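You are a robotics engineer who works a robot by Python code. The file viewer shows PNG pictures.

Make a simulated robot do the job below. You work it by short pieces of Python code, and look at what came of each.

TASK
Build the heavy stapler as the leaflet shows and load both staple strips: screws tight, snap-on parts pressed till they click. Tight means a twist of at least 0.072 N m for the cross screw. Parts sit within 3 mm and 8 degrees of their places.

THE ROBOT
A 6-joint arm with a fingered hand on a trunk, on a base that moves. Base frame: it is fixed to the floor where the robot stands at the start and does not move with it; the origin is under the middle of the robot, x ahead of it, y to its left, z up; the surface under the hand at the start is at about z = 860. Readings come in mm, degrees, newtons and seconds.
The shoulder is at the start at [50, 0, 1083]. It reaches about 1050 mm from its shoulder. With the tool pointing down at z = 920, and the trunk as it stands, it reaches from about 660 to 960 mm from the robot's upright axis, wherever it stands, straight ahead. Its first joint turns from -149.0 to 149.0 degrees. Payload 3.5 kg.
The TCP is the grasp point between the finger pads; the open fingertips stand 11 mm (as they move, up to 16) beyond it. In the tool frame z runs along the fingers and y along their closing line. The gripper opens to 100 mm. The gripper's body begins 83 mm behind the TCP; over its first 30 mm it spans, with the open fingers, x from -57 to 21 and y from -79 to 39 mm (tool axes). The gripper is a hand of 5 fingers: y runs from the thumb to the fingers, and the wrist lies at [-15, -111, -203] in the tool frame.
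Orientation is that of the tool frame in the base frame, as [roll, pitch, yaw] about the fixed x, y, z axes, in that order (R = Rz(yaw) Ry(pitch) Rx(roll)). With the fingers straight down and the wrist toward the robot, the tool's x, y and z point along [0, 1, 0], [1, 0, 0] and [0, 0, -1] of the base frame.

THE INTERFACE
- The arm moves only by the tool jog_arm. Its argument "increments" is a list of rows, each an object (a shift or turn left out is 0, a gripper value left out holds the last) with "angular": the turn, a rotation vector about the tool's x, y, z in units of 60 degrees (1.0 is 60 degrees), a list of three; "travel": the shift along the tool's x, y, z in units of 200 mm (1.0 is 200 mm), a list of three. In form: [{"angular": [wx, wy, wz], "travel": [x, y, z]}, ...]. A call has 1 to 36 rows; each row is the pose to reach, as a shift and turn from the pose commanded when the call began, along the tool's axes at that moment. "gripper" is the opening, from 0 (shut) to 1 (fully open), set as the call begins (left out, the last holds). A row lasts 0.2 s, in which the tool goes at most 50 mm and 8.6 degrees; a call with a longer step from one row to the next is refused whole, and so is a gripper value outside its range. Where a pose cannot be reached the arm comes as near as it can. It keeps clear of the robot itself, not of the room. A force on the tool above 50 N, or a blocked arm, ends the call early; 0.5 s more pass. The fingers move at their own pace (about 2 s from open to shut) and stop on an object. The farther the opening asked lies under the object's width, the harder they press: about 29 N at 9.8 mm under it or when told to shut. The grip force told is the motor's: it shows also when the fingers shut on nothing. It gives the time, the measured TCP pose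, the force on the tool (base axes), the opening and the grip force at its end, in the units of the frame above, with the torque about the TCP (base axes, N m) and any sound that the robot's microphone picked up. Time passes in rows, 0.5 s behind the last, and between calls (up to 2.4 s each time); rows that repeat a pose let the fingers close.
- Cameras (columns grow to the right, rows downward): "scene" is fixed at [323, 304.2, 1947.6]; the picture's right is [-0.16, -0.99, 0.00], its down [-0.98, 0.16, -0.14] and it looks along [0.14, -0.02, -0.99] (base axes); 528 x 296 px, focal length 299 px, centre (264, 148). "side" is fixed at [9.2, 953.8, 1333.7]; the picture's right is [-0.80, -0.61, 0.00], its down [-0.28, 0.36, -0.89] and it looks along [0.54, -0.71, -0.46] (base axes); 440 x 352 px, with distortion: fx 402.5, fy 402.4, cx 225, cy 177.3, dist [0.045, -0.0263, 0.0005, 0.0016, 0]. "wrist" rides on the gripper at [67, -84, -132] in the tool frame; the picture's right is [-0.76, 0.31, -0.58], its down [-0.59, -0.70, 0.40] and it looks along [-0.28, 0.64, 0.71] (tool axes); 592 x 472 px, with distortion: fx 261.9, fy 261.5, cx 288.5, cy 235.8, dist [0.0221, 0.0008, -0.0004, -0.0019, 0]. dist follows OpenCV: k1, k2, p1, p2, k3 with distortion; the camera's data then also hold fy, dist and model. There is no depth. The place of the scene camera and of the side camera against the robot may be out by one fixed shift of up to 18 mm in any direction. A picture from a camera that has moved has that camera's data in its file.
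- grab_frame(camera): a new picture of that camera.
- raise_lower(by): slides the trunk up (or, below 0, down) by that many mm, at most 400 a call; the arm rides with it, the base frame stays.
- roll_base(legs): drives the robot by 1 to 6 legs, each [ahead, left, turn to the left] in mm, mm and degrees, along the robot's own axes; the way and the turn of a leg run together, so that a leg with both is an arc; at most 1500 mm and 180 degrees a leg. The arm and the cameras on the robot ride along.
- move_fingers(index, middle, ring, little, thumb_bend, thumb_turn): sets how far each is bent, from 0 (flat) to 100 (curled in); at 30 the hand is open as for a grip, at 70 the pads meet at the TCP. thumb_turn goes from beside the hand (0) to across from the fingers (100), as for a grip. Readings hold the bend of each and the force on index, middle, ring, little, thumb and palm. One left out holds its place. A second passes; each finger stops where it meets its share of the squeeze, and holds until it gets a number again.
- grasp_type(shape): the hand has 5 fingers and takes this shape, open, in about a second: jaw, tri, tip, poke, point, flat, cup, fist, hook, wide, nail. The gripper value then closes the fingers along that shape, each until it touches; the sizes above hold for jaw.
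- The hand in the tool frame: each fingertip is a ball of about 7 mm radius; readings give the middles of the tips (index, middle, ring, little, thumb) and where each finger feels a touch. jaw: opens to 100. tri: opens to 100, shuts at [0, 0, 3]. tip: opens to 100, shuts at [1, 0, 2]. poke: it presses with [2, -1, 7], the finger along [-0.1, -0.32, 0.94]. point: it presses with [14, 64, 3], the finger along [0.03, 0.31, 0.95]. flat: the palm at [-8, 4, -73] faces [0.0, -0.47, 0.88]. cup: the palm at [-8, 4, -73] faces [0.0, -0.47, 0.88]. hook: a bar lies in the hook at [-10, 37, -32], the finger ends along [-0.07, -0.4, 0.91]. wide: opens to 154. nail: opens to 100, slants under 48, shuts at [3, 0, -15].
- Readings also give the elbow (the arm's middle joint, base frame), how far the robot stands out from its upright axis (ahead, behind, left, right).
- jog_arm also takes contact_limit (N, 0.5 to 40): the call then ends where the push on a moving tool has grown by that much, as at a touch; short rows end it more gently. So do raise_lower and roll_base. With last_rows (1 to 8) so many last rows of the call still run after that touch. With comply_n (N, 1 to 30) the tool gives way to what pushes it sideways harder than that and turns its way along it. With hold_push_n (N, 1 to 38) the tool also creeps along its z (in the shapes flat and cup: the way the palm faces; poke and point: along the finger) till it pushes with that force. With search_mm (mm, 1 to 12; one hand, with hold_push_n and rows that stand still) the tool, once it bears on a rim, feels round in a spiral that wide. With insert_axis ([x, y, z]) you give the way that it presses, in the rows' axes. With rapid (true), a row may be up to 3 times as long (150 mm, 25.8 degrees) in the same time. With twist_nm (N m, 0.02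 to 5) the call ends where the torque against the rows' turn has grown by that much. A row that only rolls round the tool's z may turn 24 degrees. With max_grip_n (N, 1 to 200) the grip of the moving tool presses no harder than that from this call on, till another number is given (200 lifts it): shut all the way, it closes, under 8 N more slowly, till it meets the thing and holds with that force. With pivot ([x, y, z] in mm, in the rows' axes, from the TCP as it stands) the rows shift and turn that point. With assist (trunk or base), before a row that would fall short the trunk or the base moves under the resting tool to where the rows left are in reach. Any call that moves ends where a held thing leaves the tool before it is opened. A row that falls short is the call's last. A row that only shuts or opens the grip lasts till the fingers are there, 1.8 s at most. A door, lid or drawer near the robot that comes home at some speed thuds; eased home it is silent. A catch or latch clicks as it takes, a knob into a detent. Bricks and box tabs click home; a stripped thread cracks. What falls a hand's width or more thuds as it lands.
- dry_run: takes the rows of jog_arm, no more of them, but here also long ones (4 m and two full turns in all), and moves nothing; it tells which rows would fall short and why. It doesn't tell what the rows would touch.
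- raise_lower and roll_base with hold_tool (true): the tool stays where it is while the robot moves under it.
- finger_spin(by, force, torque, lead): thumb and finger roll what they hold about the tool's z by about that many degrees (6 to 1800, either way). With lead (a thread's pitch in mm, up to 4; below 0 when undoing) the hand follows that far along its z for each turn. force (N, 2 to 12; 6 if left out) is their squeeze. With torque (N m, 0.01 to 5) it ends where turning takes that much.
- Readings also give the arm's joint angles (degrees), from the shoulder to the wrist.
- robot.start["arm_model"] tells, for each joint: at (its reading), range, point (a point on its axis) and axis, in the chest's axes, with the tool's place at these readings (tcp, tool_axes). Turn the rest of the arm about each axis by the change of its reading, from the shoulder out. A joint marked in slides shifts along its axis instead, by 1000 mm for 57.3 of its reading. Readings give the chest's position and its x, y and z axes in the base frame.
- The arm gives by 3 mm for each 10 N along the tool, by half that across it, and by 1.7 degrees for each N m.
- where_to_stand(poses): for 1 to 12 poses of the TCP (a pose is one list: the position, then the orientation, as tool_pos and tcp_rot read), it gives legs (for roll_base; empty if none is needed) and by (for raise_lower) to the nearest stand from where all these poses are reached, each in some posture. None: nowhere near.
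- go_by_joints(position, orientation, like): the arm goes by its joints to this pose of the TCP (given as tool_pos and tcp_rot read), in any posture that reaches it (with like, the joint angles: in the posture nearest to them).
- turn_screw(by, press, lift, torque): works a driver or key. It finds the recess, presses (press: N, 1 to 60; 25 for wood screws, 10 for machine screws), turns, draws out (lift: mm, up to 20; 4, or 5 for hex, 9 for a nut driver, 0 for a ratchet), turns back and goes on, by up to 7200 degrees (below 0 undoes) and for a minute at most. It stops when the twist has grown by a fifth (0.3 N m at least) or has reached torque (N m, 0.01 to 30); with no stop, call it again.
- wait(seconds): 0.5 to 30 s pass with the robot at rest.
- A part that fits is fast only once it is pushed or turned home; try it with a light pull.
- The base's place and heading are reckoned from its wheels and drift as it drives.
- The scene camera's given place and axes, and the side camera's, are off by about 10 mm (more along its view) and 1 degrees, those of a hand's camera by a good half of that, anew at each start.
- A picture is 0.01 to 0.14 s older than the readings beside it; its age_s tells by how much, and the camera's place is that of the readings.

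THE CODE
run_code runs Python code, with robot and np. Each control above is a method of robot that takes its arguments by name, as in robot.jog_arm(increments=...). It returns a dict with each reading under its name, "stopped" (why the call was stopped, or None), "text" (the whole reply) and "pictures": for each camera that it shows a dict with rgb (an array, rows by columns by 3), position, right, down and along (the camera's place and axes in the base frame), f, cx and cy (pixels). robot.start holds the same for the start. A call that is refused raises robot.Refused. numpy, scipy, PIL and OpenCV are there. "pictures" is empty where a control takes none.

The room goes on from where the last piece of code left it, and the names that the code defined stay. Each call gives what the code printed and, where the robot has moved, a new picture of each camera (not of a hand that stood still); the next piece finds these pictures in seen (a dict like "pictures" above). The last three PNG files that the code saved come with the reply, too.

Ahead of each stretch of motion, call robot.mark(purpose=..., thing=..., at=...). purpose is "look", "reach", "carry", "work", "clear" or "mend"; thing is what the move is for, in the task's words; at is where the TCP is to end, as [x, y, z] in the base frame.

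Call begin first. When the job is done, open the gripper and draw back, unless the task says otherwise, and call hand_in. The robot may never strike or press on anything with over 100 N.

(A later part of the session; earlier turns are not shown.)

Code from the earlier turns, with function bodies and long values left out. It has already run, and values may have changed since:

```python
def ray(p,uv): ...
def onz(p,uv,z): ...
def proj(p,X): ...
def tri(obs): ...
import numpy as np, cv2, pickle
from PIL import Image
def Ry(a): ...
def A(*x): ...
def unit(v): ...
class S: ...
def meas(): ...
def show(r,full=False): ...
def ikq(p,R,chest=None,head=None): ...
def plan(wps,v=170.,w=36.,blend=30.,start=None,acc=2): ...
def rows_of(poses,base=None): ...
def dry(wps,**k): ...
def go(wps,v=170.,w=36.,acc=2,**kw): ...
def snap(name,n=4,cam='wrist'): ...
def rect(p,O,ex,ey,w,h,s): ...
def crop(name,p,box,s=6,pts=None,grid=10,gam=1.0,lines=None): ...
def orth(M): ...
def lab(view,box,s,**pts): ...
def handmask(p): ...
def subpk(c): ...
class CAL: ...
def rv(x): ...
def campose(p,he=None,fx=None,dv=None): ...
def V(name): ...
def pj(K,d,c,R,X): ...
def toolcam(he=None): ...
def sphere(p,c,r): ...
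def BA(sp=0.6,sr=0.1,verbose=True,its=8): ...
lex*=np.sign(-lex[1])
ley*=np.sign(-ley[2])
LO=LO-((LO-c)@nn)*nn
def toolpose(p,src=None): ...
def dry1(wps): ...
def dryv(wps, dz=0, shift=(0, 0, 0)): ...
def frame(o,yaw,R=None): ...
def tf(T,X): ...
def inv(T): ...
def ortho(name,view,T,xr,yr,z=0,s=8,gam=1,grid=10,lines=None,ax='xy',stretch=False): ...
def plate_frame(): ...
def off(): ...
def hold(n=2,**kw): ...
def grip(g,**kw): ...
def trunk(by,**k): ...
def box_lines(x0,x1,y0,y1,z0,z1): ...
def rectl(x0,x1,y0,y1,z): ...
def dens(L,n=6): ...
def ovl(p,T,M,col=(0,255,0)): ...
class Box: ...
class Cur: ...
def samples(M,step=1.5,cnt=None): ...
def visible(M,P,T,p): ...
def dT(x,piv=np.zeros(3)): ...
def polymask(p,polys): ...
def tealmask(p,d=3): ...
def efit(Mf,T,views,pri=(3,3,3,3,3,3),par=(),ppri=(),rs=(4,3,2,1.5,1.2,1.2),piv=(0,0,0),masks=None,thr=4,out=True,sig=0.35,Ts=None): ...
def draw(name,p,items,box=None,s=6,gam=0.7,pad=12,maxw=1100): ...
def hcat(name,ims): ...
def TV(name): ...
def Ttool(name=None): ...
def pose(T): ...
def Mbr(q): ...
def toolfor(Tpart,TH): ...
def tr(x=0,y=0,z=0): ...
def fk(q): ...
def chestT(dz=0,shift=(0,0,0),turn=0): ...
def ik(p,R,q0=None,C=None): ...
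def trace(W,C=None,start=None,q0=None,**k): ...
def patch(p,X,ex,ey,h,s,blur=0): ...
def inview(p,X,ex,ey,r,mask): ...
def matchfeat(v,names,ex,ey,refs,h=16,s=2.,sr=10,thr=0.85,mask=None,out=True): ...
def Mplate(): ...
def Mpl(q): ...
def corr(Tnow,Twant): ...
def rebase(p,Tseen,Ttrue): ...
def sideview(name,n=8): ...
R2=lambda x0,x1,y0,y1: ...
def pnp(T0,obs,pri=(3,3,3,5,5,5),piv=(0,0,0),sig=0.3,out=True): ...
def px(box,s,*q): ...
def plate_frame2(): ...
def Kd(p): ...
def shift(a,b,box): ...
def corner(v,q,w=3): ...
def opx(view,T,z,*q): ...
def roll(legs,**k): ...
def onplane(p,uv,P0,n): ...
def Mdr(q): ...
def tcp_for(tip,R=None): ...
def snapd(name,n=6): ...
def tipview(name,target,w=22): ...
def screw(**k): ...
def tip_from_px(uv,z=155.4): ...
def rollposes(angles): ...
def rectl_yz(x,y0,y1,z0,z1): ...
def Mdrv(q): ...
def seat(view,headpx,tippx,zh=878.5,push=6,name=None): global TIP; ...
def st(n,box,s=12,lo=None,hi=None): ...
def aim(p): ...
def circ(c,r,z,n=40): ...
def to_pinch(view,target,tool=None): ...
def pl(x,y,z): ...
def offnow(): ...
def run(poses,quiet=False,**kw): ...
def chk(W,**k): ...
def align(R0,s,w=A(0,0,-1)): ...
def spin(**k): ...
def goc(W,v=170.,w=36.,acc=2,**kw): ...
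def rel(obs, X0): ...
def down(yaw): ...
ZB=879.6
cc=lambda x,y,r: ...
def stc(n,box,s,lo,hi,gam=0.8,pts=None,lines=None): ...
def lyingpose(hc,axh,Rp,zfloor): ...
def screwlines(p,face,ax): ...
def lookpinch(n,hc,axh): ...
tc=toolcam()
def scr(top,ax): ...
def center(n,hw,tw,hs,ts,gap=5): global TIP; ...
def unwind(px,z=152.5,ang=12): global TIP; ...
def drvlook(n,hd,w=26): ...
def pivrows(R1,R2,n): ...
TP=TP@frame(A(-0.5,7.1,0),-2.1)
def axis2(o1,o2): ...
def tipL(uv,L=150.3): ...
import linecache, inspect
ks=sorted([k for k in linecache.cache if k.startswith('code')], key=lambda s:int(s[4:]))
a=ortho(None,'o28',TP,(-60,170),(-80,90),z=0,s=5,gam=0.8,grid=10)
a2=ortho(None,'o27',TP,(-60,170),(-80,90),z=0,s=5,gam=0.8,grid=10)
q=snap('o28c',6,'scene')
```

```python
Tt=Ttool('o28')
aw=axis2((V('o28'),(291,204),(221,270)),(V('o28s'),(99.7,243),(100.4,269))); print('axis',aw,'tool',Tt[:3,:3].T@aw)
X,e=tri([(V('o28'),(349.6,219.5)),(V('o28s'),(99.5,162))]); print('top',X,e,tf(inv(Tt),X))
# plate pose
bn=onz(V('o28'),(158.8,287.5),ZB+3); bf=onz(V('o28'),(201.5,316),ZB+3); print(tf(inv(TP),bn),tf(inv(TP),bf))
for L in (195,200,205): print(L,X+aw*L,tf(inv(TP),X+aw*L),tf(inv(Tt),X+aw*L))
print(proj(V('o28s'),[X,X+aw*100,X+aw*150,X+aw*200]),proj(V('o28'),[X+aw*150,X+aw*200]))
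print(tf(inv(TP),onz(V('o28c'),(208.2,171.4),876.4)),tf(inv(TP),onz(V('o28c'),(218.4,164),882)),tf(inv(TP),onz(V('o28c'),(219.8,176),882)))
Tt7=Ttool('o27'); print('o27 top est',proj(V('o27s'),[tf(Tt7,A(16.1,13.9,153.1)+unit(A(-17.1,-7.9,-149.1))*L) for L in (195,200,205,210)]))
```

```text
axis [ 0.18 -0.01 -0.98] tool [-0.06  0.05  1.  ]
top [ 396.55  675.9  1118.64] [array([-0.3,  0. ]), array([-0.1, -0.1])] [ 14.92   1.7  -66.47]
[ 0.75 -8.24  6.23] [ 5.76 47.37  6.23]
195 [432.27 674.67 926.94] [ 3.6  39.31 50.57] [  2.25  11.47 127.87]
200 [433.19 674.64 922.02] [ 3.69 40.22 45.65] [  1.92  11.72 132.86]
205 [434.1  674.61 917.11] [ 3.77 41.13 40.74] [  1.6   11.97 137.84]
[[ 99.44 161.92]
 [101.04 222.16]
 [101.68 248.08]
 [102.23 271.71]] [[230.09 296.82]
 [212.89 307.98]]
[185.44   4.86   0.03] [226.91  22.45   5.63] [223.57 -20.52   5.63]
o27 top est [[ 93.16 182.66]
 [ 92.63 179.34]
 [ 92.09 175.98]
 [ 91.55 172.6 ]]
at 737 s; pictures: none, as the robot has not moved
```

```python
top=A(14.92,1.7,-66.47); adr=unit(Tt[:3,:3].T@aw)
def onpl_tool(uv,o,n):
    v=ray(tc,uv)[0]; c=np.array(tc['position']); return c+v*((o-c)@n)/(v@n)
a=[onpl_tool(u,top,adr) for u in [(303,203.5),(337,184.5),(303,204.5),(333,243),(342.7,210.3),(356.7,228.7),(343.7,224.5),(355.3,215.3)]]
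for i in range(0,8,2):
    d=a[i+1]-a[i]; print(d.round(1),np.degrees(np.arctan2(d[1],d[0])))
TIP=top+adr*220; print(TIP)
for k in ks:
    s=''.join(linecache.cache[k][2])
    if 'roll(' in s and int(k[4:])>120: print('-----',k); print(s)
```

```text
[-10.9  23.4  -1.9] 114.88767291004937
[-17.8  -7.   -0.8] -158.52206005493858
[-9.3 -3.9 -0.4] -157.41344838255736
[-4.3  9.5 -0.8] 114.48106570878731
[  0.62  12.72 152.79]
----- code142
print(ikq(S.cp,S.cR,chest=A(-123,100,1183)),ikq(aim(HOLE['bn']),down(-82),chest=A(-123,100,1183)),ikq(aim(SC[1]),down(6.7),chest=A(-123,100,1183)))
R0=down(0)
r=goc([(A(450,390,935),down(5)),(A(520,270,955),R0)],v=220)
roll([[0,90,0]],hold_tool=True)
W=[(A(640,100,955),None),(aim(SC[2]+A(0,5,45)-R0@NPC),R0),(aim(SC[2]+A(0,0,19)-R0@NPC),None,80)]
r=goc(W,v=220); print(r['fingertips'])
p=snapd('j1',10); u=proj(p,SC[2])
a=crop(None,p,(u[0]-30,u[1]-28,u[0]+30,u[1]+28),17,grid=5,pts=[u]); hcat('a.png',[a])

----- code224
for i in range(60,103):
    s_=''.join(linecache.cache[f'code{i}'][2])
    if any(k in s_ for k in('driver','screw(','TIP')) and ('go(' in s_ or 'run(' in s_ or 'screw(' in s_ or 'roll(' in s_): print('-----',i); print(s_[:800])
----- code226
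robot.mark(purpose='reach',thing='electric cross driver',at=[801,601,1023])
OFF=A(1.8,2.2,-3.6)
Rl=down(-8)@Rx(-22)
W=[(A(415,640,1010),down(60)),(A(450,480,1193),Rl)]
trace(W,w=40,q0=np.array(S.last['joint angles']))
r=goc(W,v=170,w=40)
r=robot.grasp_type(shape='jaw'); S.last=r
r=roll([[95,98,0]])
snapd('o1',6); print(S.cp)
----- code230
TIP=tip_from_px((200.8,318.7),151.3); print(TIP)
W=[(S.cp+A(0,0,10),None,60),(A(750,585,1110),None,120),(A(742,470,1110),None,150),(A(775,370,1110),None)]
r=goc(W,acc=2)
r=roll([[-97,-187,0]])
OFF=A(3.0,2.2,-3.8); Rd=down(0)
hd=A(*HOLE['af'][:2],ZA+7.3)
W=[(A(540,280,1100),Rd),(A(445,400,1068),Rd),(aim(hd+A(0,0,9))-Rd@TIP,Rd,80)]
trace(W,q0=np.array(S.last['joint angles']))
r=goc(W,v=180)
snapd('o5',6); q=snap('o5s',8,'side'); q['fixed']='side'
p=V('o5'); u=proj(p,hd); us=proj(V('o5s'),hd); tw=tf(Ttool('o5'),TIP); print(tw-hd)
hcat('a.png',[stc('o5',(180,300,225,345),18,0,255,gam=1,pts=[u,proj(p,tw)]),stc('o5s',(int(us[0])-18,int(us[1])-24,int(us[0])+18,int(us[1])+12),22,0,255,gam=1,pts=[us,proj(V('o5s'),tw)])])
at 737 s; pictures: none, as the robot has not moved
```

```python
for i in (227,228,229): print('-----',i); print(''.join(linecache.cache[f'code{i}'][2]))
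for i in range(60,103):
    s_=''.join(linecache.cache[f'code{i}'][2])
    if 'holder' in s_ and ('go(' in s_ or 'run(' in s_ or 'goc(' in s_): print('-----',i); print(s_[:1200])
print([k for k in S.views if k.startswith('o')][:8])
hcat('a.png',[stc('o1',(0,0,591,471),1.5,0,255),stc('o4',(0,0,591,471),1.5,0,255)])
```

```text
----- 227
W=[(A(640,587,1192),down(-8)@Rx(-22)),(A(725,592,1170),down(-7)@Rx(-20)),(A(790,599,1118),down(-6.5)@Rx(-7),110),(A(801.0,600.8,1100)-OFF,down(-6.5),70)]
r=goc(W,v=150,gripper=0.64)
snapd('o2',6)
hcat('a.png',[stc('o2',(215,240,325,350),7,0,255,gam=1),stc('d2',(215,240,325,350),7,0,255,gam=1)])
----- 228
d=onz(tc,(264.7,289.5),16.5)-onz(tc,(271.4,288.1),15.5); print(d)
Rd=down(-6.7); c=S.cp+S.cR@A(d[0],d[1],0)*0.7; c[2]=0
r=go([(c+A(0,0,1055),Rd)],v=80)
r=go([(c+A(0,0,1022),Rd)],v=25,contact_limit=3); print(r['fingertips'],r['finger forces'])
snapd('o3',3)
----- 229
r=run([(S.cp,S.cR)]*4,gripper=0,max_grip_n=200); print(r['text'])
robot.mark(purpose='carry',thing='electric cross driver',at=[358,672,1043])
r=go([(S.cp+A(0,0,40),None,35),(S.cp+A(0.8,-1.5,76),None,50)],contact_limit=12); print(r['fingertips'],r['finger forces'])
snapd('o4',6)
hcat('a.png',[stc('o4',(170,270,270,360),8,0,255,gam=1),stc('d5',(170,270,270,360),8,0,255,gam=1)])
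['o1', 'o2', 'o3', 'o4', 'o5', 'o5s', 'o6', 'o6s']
at 737 s; pictures: a.png
```

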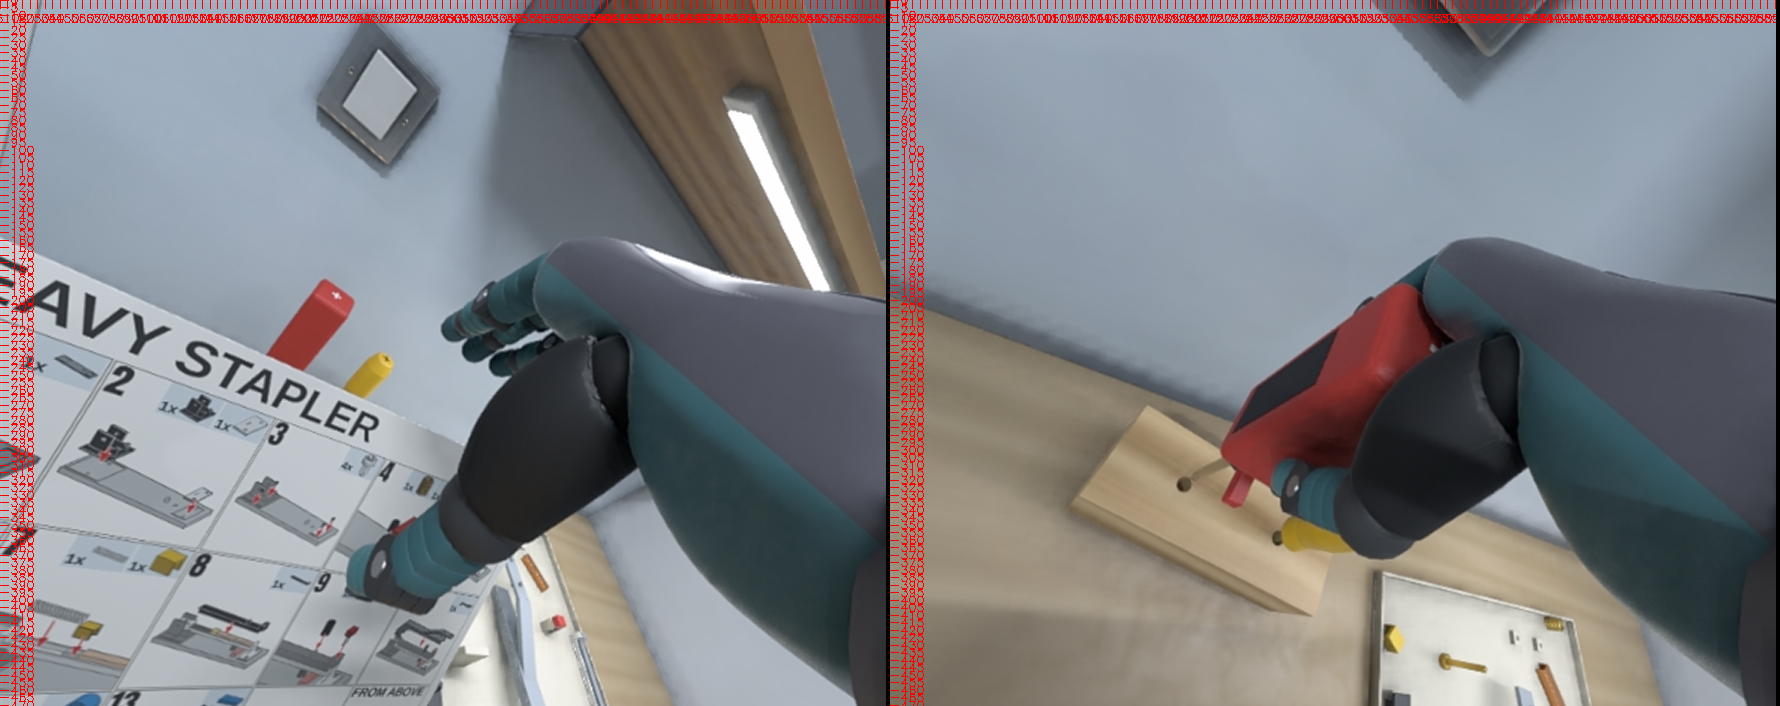

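```python
OFF=A(2.5,1.5,-5); S.cp=meas()[0]-OFF; S.cR=meas()[1]
robot.mark(purpose='carry',thing='electric cross driver',at=[801,601,1020])
Ra=align(down(85),adr)
t0=meas()[0]+meas()[1]@TIP; print(t0,tf(inv(TP),t0))
W=[(S.cp+A(0,0,30),None,60),(aim(A(425,660,945))-Ra@TIP,Ra,80)]
r=goc(W,v=100); print(r['fingertips'],r['finger forces'])
snapd('o29',4); q=snap('o29s',8,'side'); q['fixed']='side'
tw=tf(Ttool('o29'),TIP); us=proj(V('o29s'),tw); print(tw,us)
hcat('a.png',[stc('o29',(170,165,380,340),5,0,220,gam=0.7),stc('o29s',(int(us[0])-20,int(us[1])-55,int(us[0])+20,int(us[1])+12),13,0,255,gam=0.8,pts=[us])])
```

```text
[435.66 674.42 902.14] [ 4.04 42.68 25.78]
t 739.2 pos [432.1, 652.5, 1098.0] rot [-177.4, -3.9, 174.7] F [0.1, 0.0, -2.8] T [-0.02, -0.02, 0.0] w 29.4 gf 28.5 stop None
    touch: [[5.0, 27.7, 3.9], [-11.5, 29.4, 4.9], -, -, [-1.9, -15.5, 3.5]] | joints allow a turn about the tool's z of: [110.0, -20.0]
    meas-cmd [ 0.71  0.16 -4.87] [ 0.29  0.15 -0.22] q [-45.4, 99.2, 0.0, 16.1, 24.7, -74.5, -39.4] chest z 1183.3
[[6.4, 30.7, 3.9], [-10.6, 32.6, 4.7], [-28.2, 19.9, -0.5], [-42.4, 24.0, -10.7], [-3.4, -19.5, 3.4]] [16.8, 13.4, 0.0, 0.0, 30.3, 0.0]
[423.19 659.34 945.47] [112.75 256.89]
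at 739 s; pictures: scene, wrist, side, a.png
```

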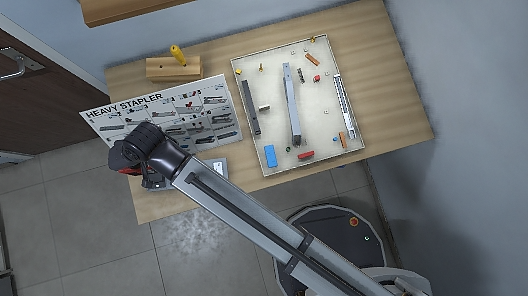

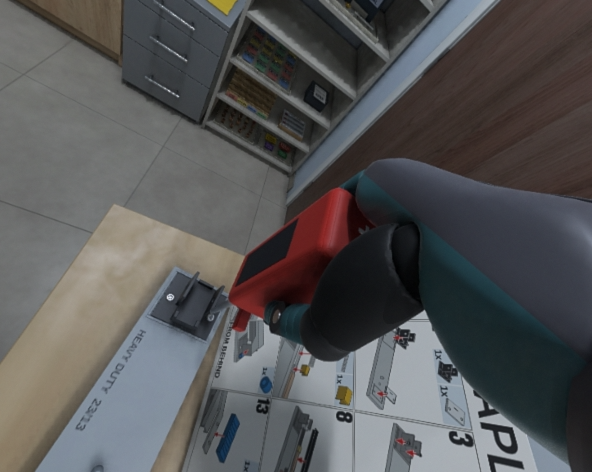

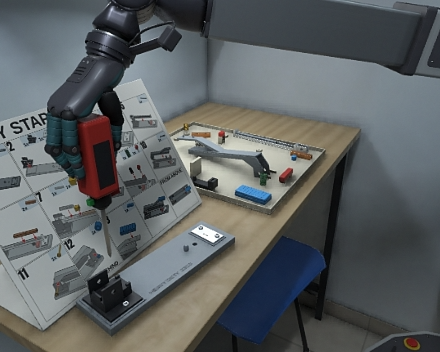

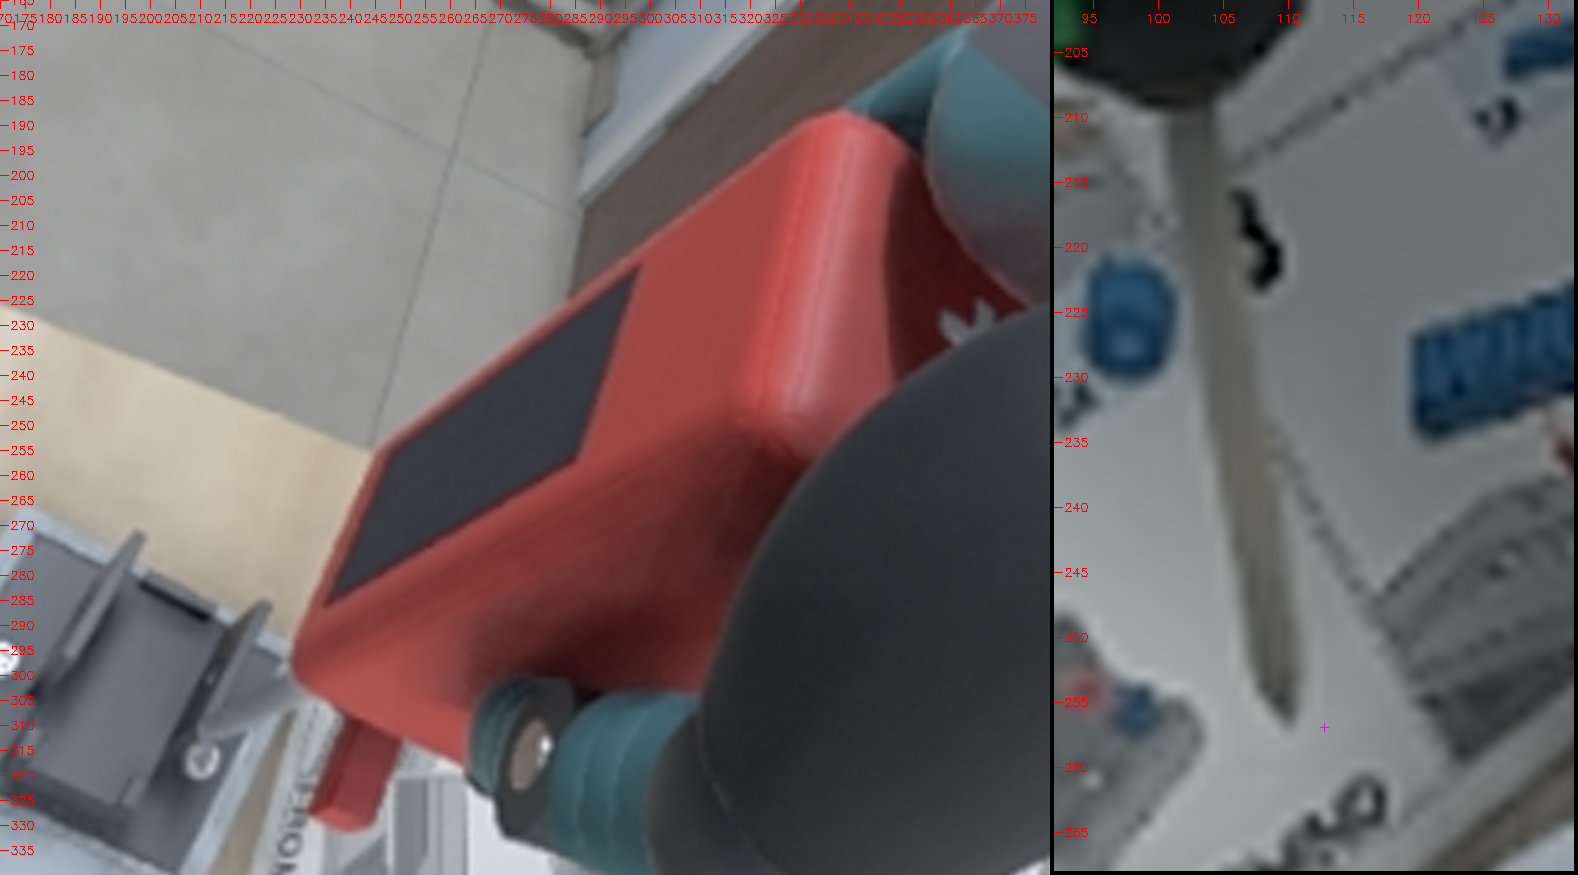

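```python
G=A(-1,6,4); TIP=tipL((209.5,311.0)); adr=unit(TIP-G); print(TIP,adr)
Rd=align(down(-6.5),adr); Rh=align(down(20),adr)
W=[(A(455,410,1098),Rh),(A(545,280,1104),Rd),(A(675,183,1112),Rd)]
trace(W,q0=np.array(S.last['joint angles']))
r=goc(W,v=180,w=40); print(r['fingertips'],r['finger forces'])
r=roll([[97,187,0]])
snapd('o30',3); print(S.cp,S.cR@TIP)
```

```text
[ -1.42  14.89 154.04] [-0.    0.06  1.  ]
n 21 min [-45.2  99.7   0.    5.5 -17.4 -74.5 -37.7] max [-14.2 102.7   0.   15.7  23.5 -68.3  32.3] end [-14.2 101.7   0.   11.6 -11.9 -70.1  21.8] bad []
t 743.5 pos [676.1, 182.6, 1102.3] rot [-176.2, -0.2, 83.6] F [-0.4, -0.2, -4.3] T [-0.02, -0.01, -0.02] w 29.4 gf 28.8 stop None
    touch: [[4.8, 27.2, 4.5], [-12.0, 27.4, 4.8], -, -, [-2.2, -15.1, 2.7]] | joints allow a turn about the tool's z of: [80.0, -80.0]
    meas-cmd [ 1.1 -0.4 -9.7] [0.09 0.4  0.11] q [-14.3, 100.9, 0.0, 11.7, -11.8, -69.7, 22.0] chest z 1183.8
[[6.4, 30.7, 3.9], [-10.6, 32.6, 4.7], [-28.2, 19.9, -0.5], [-42.4, 24.0, -10.7], [-2.0, -19.0, 3.4]] [17.8, 12.1, 0.1, 0.0, 30.0, 0.0]
t 745.2 pos [772.9, 367.5, 1104.6] rot [-176.3, -0.3, 83.4] F [0.1, -0.7, -2.6] T [0.04, 0.02, -0.02] w 29.4 gf 28.8 stop None
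    touch: [[5.3, 27.2, 3.9], [-12.2, 27.7, 5.1], -, -, [-1.8, -14.6, 2.2]]
[-28.0, 199.2, -0.2] [-28.0, 197.9, 1183.3] [1.0, 0.0012, 0.0006] [0.18 0.29 0.01]
[ 770.4  366.  1109.6] [   5.6    -1.64 -154.65]
at 745 s; pictures: scene, wrist, side
```

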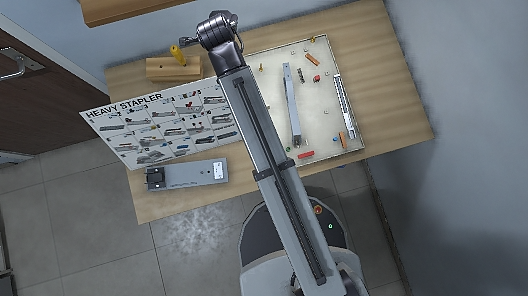

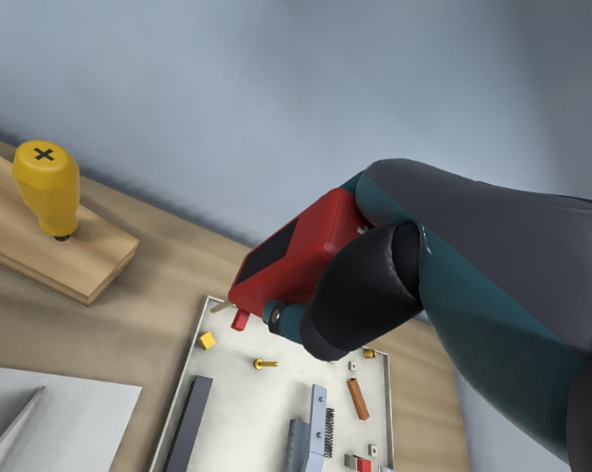

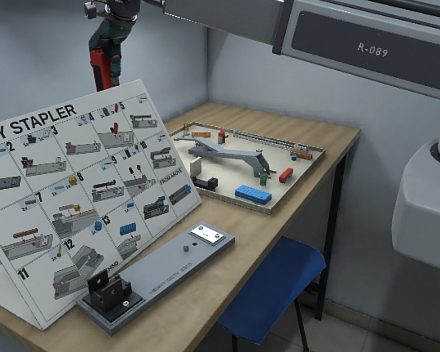

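```python
p=V('o30'); print(onz(p,(62,236),928),onz(V('o4'),(257.5,358.5),928),onz(V('o4'),(196.3,322.5),928))
dyel=onz(p,(62,236),928)-onz(V('o4'),(257.5,358.5),928)
HH=onz(V('o4'),(196.3,322.5),928)+dyel*0.5
TIP=tipL((210,311.5)); OFF=A(1.5,1.5,-5); Rd=align(down(-6.5),unit(TIP-G))
W=[(A(746,470,1112),Rd,150),(A(754,583,1112),Rd,150),(aim(HH+A(-2,-2,11))-Rd@TIP,Rd,90)]
print(W[-1][0])
r=goc(W,v=150); print(r['fingertips'],r['finger forces'])
snapd('o31',6); u=proj(V('o31'),HH)
hcat('a.png',[stc('o31',(185,290,240,340),16,0,255,gam=1,pts=[u])])
```

```text
[793.31 520.79 928.  ] [791.76 519.55 928.  ] [801.17 603.07 928.  ]
[ 791.63  601.61 1098.65]
t 748.1 pos [793.6, 605.0, 1092.5] rot [-176.4, -0.5, 83.5] F [0.1, 0.6, -3.3] T [0.03, 0.02, 0.0] w 29.4 gf 29.4 stop None
    touch: [[4.7, 26.9, 3.9], [-12.5, 27.9, 5.7], -, -, [-2.6, -15.6, 3.2]] | joints allow a turn about the tool's z of: [20.0, -70.0]
    meas-cmd [ 1.97  3.39 -6.15] [0.09 0.27 0.02] q [-30.7, 98.7, 0.0, 17.8, -20.1, -71.9, 39.2] chest z 1183.1
[[6.4, 30.7, 3.9], [-10.6, 32.6, 4.7], [-28.2, 19.9, -0.5], [-42.4, 24.0, -10.7], [-2.0, -19.0, 3.4]] [17.7, 12.0, 0.0, 0.0, 29.8, 0.0]
at 748 s; pictures: scene, wrist, side, a.png
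```

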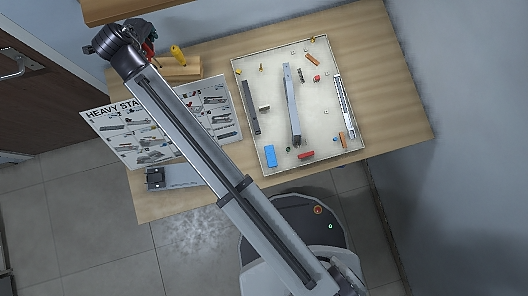

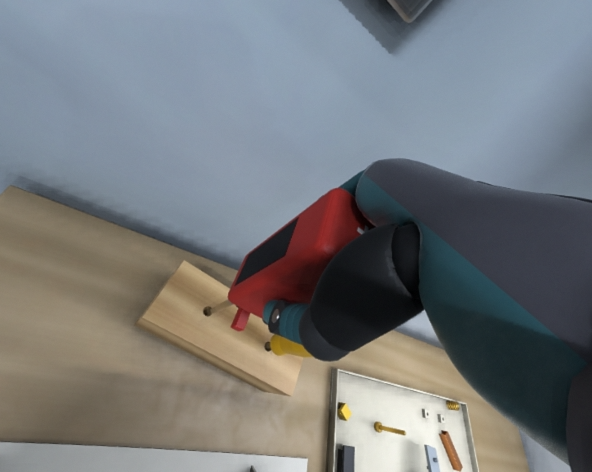

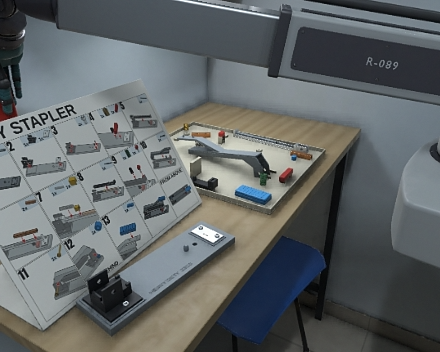

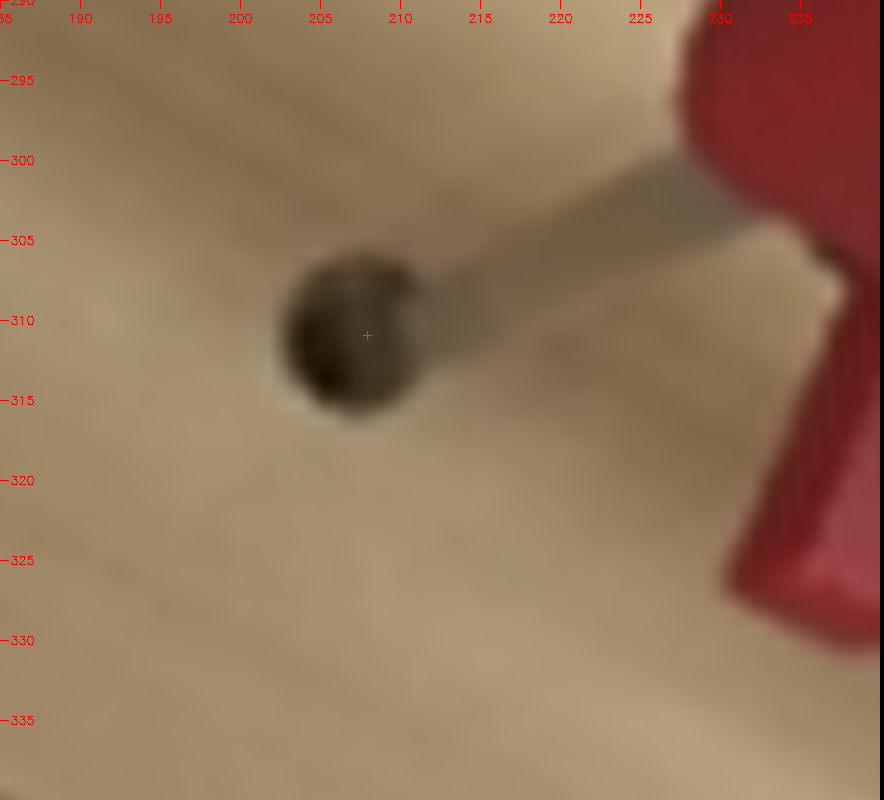

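```python
h=onz(V('o31'),(207.5,310.8),928); TIP=tipL((209.5,311.2)); tw=tf(Ttool('o31'),TIP); d=h-tw; print(h,tw,d)
pt=S.cp+A(d[0],d[1],0)
r=go([(pt+A(0,0,-3),None,20),(pt+A(0,0,-74),None,25)],acc=1,contact_limit=4); print(r['fingertips'],r['finger forces'])
snapd('o32',2)
```

```text
[801.91 604.21 928.  ] [799.87 604.38 937.83] [ 2.03 -0.17 -9.83]
t 752.0 pos [796.6, 603.6, 1020.8] rot [-176.2, -0.4, 83.4] F [-0.4, -0.1, 0.5] T [0.03, 0.15, -0.01] w 28.9 gf 28.8 stop None
    touch: [[5.2, 27.2, 3.9], [-11.2, 27.8, 5.1], -, -, [-0.6, -14.7, 3.3]] | joints allow a turn about the tool's z of: [20.0, -70.0]
    meas-cmd [ 2.94  2.16 -3.85] [ 0.01  0.48 -0.08] q [-30.6, 93.4, 0.0, 17.5, -20.6, -67.0, 41.0] chest z 1183.2
[[5.4, 30.7, 3.5], [-11.6, 31.5, 5.2], [-28.2, 19.9, -0.5], [-42.4, 24.0, -10.7], [-1.0, -19.0, 2.2]] [18.9, 12.1, 0.1, 0.0, 31.7, 0.0]
at 752 s; pictures: scene, wrist, side
```

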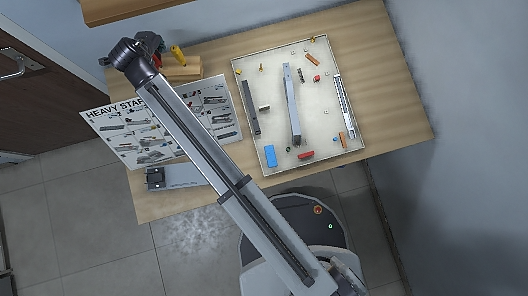

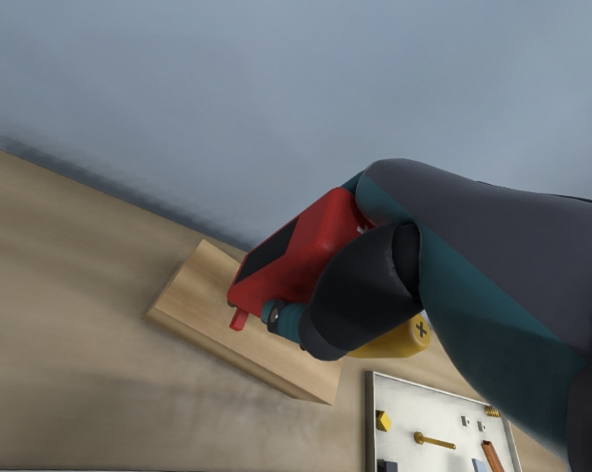

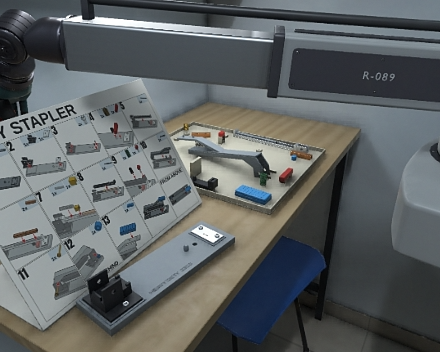

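```python
robot.mark(purpose='clear',thing='electric cross driver',at=[797,603,1122])
r=run([(S.cp,S.cR)]*3,gripper=0.66); print(r['fingertips'],r['finger forces'])
Rd=down(-6.5)
W=[(S.cp+A(4,0,60),Rd,90),(S.cp+A(2,0,104),Rd,120)]
r=goc(W,v=120,contact_limit=None) if False else goc(W,v=120)
snapd('o33',2)
```

```text
t 754.1 pos [794.4, 604.6, 1019.8] rot [-176.4, -0.6, 83.5] F [-0.2, 0.1, 0.3] T [-0.01, 0.02, 0.0] w 67.4 gf 0.0 stop None
    mean force: [-0.13, 0.16, 0.51] | joints allow a turn about the tool's z of: [20.0, -70.0]
    meas-cmd [ 0.74  3.16 -4.85] [0.19 0.26 0.02] q [-30.7, 93.3, 0.0, 17.5, -20.8, -66.8, 41.2] chest z 1183.1
[[5.3, 42.7, 3.4], [-10.5, 41.5, 4.3], [-28.2, 39.9, -0.3], [-43.5, 40.8, -14.4], [0.2, -40.6, 3.0]] [0.1, 0.1, 0.0, 0.1, 0.0, 0.0]
t 756.1 pos [797.7, 603.8, 1123.2] rot [-179.5, -0.3, 83.5] F [0.3, 0.2, 0.4] T [0.01, 0.0, 0.01] w 67.4 gf 0.1 stop None
    joints allow a turn about the tool's z of: [20.0, -70.0]
    meas-cmd [ 2.04  2.36 -5.45] [0.35 0.46 0.  ] q [-31.1, 100.5, 0.0, 17.8, -22.3, -71.5, 39.4] chest z 1183.1
at 756 s; pictures: scene, wrist, side
```

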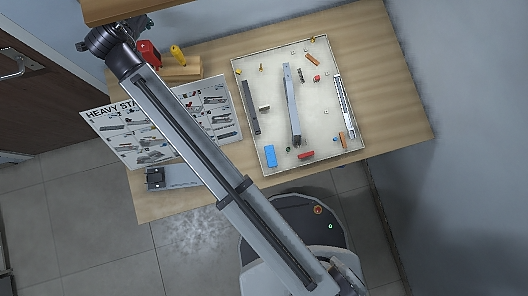

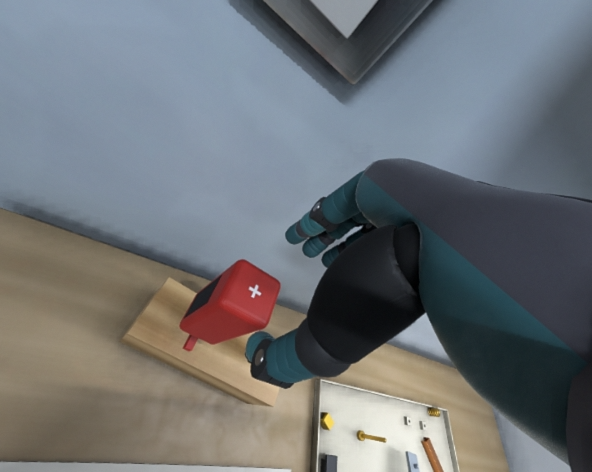

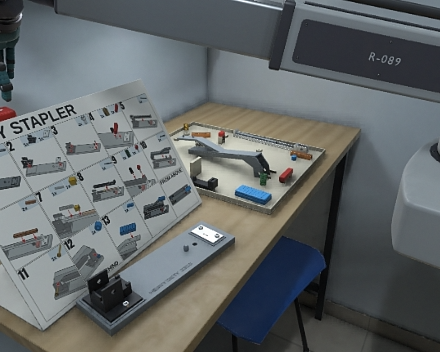

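```python
print(list(S.views.keys()))
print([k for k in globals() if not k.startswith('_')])
import os; print(os.listdir('.'))
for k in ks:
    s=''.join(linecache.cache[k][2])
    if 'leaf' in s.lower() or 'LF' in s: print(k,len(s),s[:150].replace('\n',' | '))
```

```text
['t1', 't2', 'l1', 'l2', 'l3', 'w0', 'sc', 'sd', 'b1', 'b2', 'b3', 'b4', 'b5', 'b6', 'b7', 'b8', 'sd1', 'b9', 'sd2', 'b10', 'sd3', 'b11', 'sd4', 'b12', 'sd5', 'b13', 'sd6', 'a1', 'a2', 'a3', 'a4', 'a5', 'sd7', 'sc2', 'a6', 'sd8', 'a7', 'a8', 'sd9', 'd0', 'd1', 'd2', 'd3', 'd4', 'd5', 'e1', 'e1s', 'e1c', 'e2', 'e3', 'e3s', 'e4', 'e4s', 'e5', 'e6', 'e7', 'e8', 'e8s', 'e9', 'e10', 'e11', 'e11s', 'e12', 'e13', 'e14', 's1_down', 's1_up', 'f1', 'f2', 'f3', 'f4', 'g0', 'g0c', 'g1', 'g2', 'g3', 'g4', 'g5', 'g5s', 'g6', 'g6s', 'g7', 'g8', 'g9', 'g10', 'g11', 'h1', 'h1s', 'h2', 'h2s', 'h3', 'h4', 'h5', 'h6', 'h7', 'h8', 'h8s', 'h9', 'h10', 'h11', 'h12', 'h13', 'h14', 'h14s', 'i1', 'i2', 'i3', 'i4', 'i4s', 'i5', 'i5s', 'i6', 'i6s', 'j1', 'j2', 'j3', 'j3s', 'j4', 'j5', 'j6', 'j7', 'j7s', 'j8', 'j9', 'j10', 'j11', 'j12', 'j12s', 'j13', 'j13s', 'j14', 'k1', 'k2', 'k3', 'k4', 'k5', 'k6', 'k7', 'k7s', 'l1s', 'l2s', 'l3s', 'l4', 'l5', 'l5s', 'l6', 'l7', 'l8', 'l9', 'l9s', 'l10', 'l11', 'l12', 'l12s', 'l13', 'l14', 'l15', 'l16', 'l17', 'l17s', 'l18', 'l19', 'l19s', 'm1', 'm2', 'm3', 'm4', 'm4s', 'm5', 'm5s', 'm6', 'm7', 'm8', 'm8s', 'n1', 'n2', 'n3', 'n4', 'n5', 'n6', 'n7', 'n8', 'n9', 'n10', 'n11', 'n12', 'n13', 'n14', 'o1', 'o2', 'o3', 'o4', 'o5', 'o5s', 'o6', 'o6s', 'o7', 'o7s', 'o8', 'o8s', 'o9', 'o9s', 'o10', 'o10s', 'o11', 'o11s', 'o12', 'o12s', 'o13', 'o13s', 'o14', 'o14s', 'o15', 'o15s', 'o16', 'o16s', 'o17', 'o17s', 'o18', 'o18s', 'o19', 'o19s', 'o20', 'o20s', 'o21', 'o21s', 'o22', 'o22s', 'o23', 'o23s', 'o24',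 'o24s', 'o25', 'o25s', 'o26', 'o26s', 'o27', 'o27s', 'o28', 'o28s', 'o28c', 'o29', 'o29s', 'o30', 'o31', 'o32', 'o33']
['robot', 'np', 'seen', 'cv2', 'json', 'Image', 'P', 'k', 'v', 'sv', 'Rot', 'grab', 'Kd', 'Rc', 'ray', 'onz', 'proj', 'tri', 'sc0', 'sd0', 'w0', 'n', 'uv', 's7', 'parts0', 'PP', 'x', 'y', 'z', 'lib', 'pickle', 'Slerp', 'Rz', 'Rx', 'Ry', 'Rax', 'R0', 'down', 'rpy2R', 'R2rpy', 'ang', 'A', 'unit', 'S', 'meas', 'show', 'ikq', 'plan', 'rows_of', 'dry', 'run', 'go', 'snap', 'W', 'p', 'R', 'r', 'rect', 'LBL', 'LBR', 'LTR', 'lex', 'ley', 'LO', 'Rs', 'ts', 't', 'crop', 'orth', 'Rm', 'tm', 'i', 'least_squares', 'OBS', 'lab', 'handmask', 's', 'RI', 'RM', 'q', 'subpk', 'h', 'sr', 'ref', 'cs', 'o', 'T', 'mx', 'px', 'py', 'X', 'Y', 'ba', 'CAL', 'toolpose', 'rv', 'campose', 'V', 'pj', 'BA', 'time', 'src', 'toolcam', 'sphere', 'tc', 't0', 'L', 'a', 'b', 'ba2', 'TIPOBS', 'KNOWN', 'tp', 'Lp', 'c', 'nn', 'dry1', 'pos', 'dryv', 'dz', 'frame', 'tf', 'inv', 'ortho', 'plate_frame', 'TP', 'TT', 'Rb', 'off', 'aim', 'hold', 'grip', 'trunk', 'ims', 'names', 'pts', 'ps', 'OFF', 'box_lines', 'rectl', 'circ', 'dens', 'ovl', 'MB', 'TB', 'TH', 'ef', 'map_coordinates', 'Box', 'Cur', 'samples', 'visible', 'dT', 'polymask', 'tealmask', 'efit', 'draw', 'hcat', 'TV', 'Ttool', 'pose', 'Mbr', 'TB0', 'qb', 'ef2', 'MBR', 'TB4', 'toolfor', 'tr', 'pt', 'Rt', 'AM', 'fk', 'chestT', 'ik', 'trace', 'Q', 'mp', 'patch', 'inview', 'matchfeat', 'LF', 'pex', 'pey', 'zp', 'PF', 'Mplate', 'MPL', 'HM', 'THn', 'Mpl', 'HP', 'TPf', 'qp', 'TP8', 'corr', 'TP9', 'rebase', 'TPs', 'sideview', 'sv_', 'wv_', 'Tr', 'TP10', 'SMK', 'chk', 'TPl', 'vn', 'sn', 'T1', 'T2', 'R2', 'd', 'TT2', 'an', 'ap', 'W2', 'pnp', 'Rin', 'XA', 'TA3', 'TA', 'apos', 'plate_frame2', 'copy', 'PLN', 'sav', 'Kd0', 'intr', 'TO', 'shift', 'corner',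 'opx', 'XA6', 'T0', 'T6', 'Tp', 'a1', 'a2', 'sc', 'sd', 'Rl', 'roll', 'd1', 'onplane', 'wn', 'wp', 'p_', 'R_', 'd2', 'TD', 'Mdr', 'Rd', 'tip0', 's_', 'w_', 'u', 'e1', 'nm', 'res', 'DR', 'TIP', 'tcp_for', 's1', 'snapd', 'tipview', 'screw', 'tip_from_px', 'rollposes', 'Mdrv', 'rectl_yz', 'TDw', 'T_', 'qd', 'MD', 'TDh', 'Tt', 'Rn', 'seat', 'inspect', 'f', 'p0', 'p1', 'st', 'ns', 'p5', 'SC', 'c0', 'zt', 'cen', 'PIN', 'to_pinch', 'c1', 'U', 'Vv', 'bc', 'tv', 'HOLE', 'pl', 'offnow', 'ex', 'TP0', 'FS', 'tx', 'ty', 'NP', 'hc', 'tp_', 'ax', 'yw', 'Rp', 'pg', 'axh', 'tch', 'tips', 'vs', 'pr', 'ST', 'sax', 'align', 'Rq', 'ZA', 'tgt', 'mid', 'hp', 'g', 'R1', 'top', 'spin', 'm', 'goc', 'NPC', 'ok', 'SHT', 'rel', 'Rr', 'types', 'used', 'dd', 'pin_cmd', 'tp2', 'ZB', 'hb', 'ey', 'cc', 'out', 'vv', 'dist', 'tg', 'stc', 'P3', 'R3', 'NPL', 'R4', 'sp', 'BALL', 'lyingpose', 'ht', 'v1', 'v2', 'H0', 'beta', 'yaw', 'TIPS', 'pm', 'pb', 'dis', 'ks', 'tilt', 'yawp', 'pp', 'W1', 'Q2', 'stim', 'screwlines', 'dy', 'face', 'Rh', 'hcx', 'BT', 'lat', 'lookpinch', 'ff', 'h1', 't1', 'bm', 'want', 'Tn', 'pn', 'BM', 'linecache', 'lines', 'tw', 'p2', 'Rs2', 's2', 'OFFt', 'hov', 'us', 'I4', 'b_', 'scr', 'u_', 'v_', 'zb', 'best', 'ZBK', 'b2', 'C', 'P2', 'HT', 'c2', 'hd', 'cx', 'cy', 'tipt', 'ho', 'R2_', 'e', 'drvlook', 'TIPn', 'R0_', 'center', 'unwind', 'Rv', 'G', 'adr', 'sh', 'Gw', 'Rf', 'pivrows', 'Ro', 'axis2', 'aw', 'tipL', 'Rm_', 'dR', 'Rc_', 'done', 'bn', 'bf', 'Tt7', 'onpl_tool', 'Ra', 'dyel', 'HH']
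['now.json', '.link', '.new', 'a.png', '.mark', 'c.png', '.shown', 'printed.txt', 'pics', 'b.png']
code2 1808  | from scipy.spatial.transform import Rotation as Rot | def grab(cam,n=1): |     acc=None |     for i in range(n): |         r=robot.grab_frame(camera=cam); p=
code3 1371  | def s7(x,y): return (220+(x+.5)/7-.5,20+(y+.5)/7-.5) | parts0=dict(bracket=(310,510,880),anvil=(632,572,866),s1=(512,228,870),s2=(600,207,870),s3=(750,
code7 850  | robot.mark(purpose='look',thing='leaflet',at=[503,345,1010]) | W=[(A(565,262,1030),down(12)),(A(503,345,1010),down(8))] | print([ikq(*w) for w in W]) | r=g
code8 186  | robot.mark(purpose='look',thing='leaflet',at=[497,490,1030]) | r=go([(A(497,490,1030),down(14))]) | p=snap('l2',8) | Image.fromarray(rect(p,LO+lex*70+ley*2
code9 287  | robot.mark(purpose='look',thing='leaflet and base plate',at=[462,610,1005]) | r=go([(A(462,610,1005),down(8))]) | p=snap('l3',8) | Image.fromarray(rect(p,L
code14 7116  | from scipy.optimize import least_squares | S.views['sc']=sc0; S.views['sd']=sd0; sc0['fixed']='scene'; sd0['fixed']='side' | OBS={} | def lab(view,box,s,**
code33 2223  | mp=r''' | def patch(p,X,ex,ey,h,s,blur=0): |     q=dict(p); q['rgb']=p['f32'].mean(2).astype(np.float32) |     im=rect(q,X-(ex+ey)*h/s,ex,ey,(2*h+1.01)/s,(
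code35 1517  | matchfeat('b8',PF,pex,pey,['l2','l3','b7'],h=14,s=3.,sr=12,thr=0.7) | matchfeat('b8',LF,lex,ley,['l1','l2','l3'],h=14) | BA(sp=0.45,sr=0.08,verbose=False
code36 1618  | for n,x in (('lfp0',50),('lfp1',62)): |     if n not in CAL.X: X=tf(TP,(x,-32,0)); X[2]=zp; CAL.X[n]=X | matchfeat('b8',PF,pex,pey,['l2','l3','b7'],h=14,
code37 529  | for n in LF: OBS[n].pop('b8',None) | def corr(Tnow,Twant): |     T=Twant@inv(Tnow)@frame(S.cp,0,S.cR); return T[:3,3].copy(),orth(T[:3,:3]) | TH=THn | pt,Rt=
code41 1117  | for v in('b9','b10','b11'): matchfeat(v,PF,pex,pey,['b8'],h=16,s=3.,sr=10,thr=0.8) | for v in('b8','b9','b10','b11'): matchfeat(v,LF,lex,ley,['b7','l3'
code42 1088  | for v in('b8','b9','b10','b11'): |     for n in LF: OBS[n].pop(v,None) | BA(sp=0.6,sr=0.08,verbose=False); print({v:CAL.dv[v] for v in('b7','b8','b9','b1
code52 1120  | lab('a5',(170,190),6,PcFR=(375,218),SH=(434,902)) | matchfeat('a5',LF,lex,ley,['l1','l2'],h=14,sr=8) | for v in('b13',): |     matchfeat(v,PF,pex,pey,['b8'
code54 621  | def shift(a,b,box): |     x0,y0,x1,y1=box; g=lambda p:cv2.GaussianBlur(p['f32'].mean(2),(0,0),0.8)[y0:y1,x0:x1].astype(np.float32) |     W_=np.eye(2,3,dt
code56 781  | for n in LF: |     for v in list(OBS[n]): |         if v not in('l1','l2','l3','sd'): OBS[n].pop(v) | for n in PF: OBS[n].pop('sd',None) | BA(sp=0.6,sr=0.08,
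at 756 s; pictures: none, as the robot has not moved
```

```python
print(os.listdir('pics')[:10],len(os.listdir('pics')))
print(LO,lex,ley); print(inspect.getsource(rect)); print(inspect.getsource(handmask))
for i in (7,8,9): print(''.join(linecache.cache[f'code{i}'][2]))
q=dict(V('o29s')); q['rgb']=q['f32']
Image.fromarray(np.clip(rect(q,LO-lex*10-ley*10,lex,ley,450,330,3),0,255).astype(np.uint8)).save('a.png')
```

```text
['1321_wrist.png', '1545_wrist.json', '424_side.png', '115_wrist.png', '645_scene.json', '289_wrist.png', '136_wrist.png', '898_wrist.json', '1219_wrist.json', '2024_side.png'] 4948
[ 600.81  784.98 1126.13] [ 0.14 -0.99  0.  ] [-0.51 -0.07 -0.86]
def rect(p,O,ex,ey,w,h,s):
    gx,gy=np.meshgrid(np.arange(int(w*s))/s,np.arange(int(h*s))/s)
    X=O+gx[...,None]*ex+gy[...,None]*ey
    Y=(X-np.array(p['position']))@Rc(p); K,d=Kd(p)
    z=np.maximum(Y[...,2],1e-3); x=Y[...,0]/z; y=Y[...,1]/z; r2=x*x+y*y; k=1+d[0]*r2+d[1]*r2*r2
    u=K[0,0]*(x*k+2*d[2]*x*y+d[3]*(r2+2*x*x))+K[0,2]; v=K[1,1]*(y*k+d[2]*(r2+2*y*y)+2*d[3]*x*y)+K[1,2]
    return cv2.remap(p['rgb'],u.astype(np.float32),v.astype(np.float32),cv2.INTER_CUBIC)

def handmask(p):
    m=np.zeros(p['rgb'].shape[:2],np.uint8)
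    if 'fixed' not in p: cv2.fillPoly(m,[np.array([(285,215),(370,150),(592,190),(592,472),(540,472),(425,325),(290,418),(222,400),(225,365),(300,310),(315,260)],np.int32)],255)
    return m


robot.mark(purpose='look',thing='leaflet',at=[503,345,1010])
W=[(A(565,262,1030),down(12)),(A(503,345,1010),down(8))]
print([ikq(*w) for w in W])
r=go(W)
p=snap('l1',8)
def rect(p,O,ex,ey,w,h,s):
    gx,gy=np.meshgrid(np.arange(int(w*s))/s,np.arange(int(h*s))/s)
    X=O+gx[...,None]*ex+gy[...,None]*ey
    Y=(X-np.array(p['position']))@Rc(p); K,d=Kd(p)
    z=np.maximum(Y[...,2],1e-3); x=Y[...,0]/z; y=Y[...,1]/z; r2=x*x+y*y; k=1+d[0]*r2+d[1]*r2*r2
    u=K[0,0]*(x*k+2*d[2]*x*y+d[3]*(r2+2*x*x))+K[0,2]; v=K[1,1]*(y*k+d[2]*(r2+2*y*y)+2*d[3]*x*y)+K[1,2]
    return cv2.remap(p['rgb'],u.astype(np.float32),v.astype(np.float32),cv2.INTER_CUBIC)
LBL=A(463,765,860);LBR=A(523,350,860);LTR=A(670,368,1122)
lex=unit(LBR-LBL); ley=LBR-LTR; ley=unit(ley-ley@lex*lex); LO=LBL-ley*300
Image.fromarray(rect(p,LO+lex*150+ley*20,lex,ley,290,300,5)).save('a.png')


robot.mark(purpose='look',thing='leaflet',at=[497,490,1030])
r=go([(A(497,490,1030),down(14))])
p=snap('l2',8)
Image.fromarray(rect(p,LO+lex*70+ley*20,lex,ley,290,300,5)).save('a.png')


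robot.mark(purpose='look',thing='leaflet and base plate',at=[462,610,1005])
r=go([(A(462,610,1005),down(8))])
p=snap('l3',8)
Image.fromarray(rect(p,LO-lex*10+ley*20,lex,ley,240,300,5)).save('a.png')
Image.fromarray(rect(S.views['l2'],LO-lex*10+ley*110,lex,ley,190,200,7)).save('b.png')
at 756 s; pictures: a.png
```

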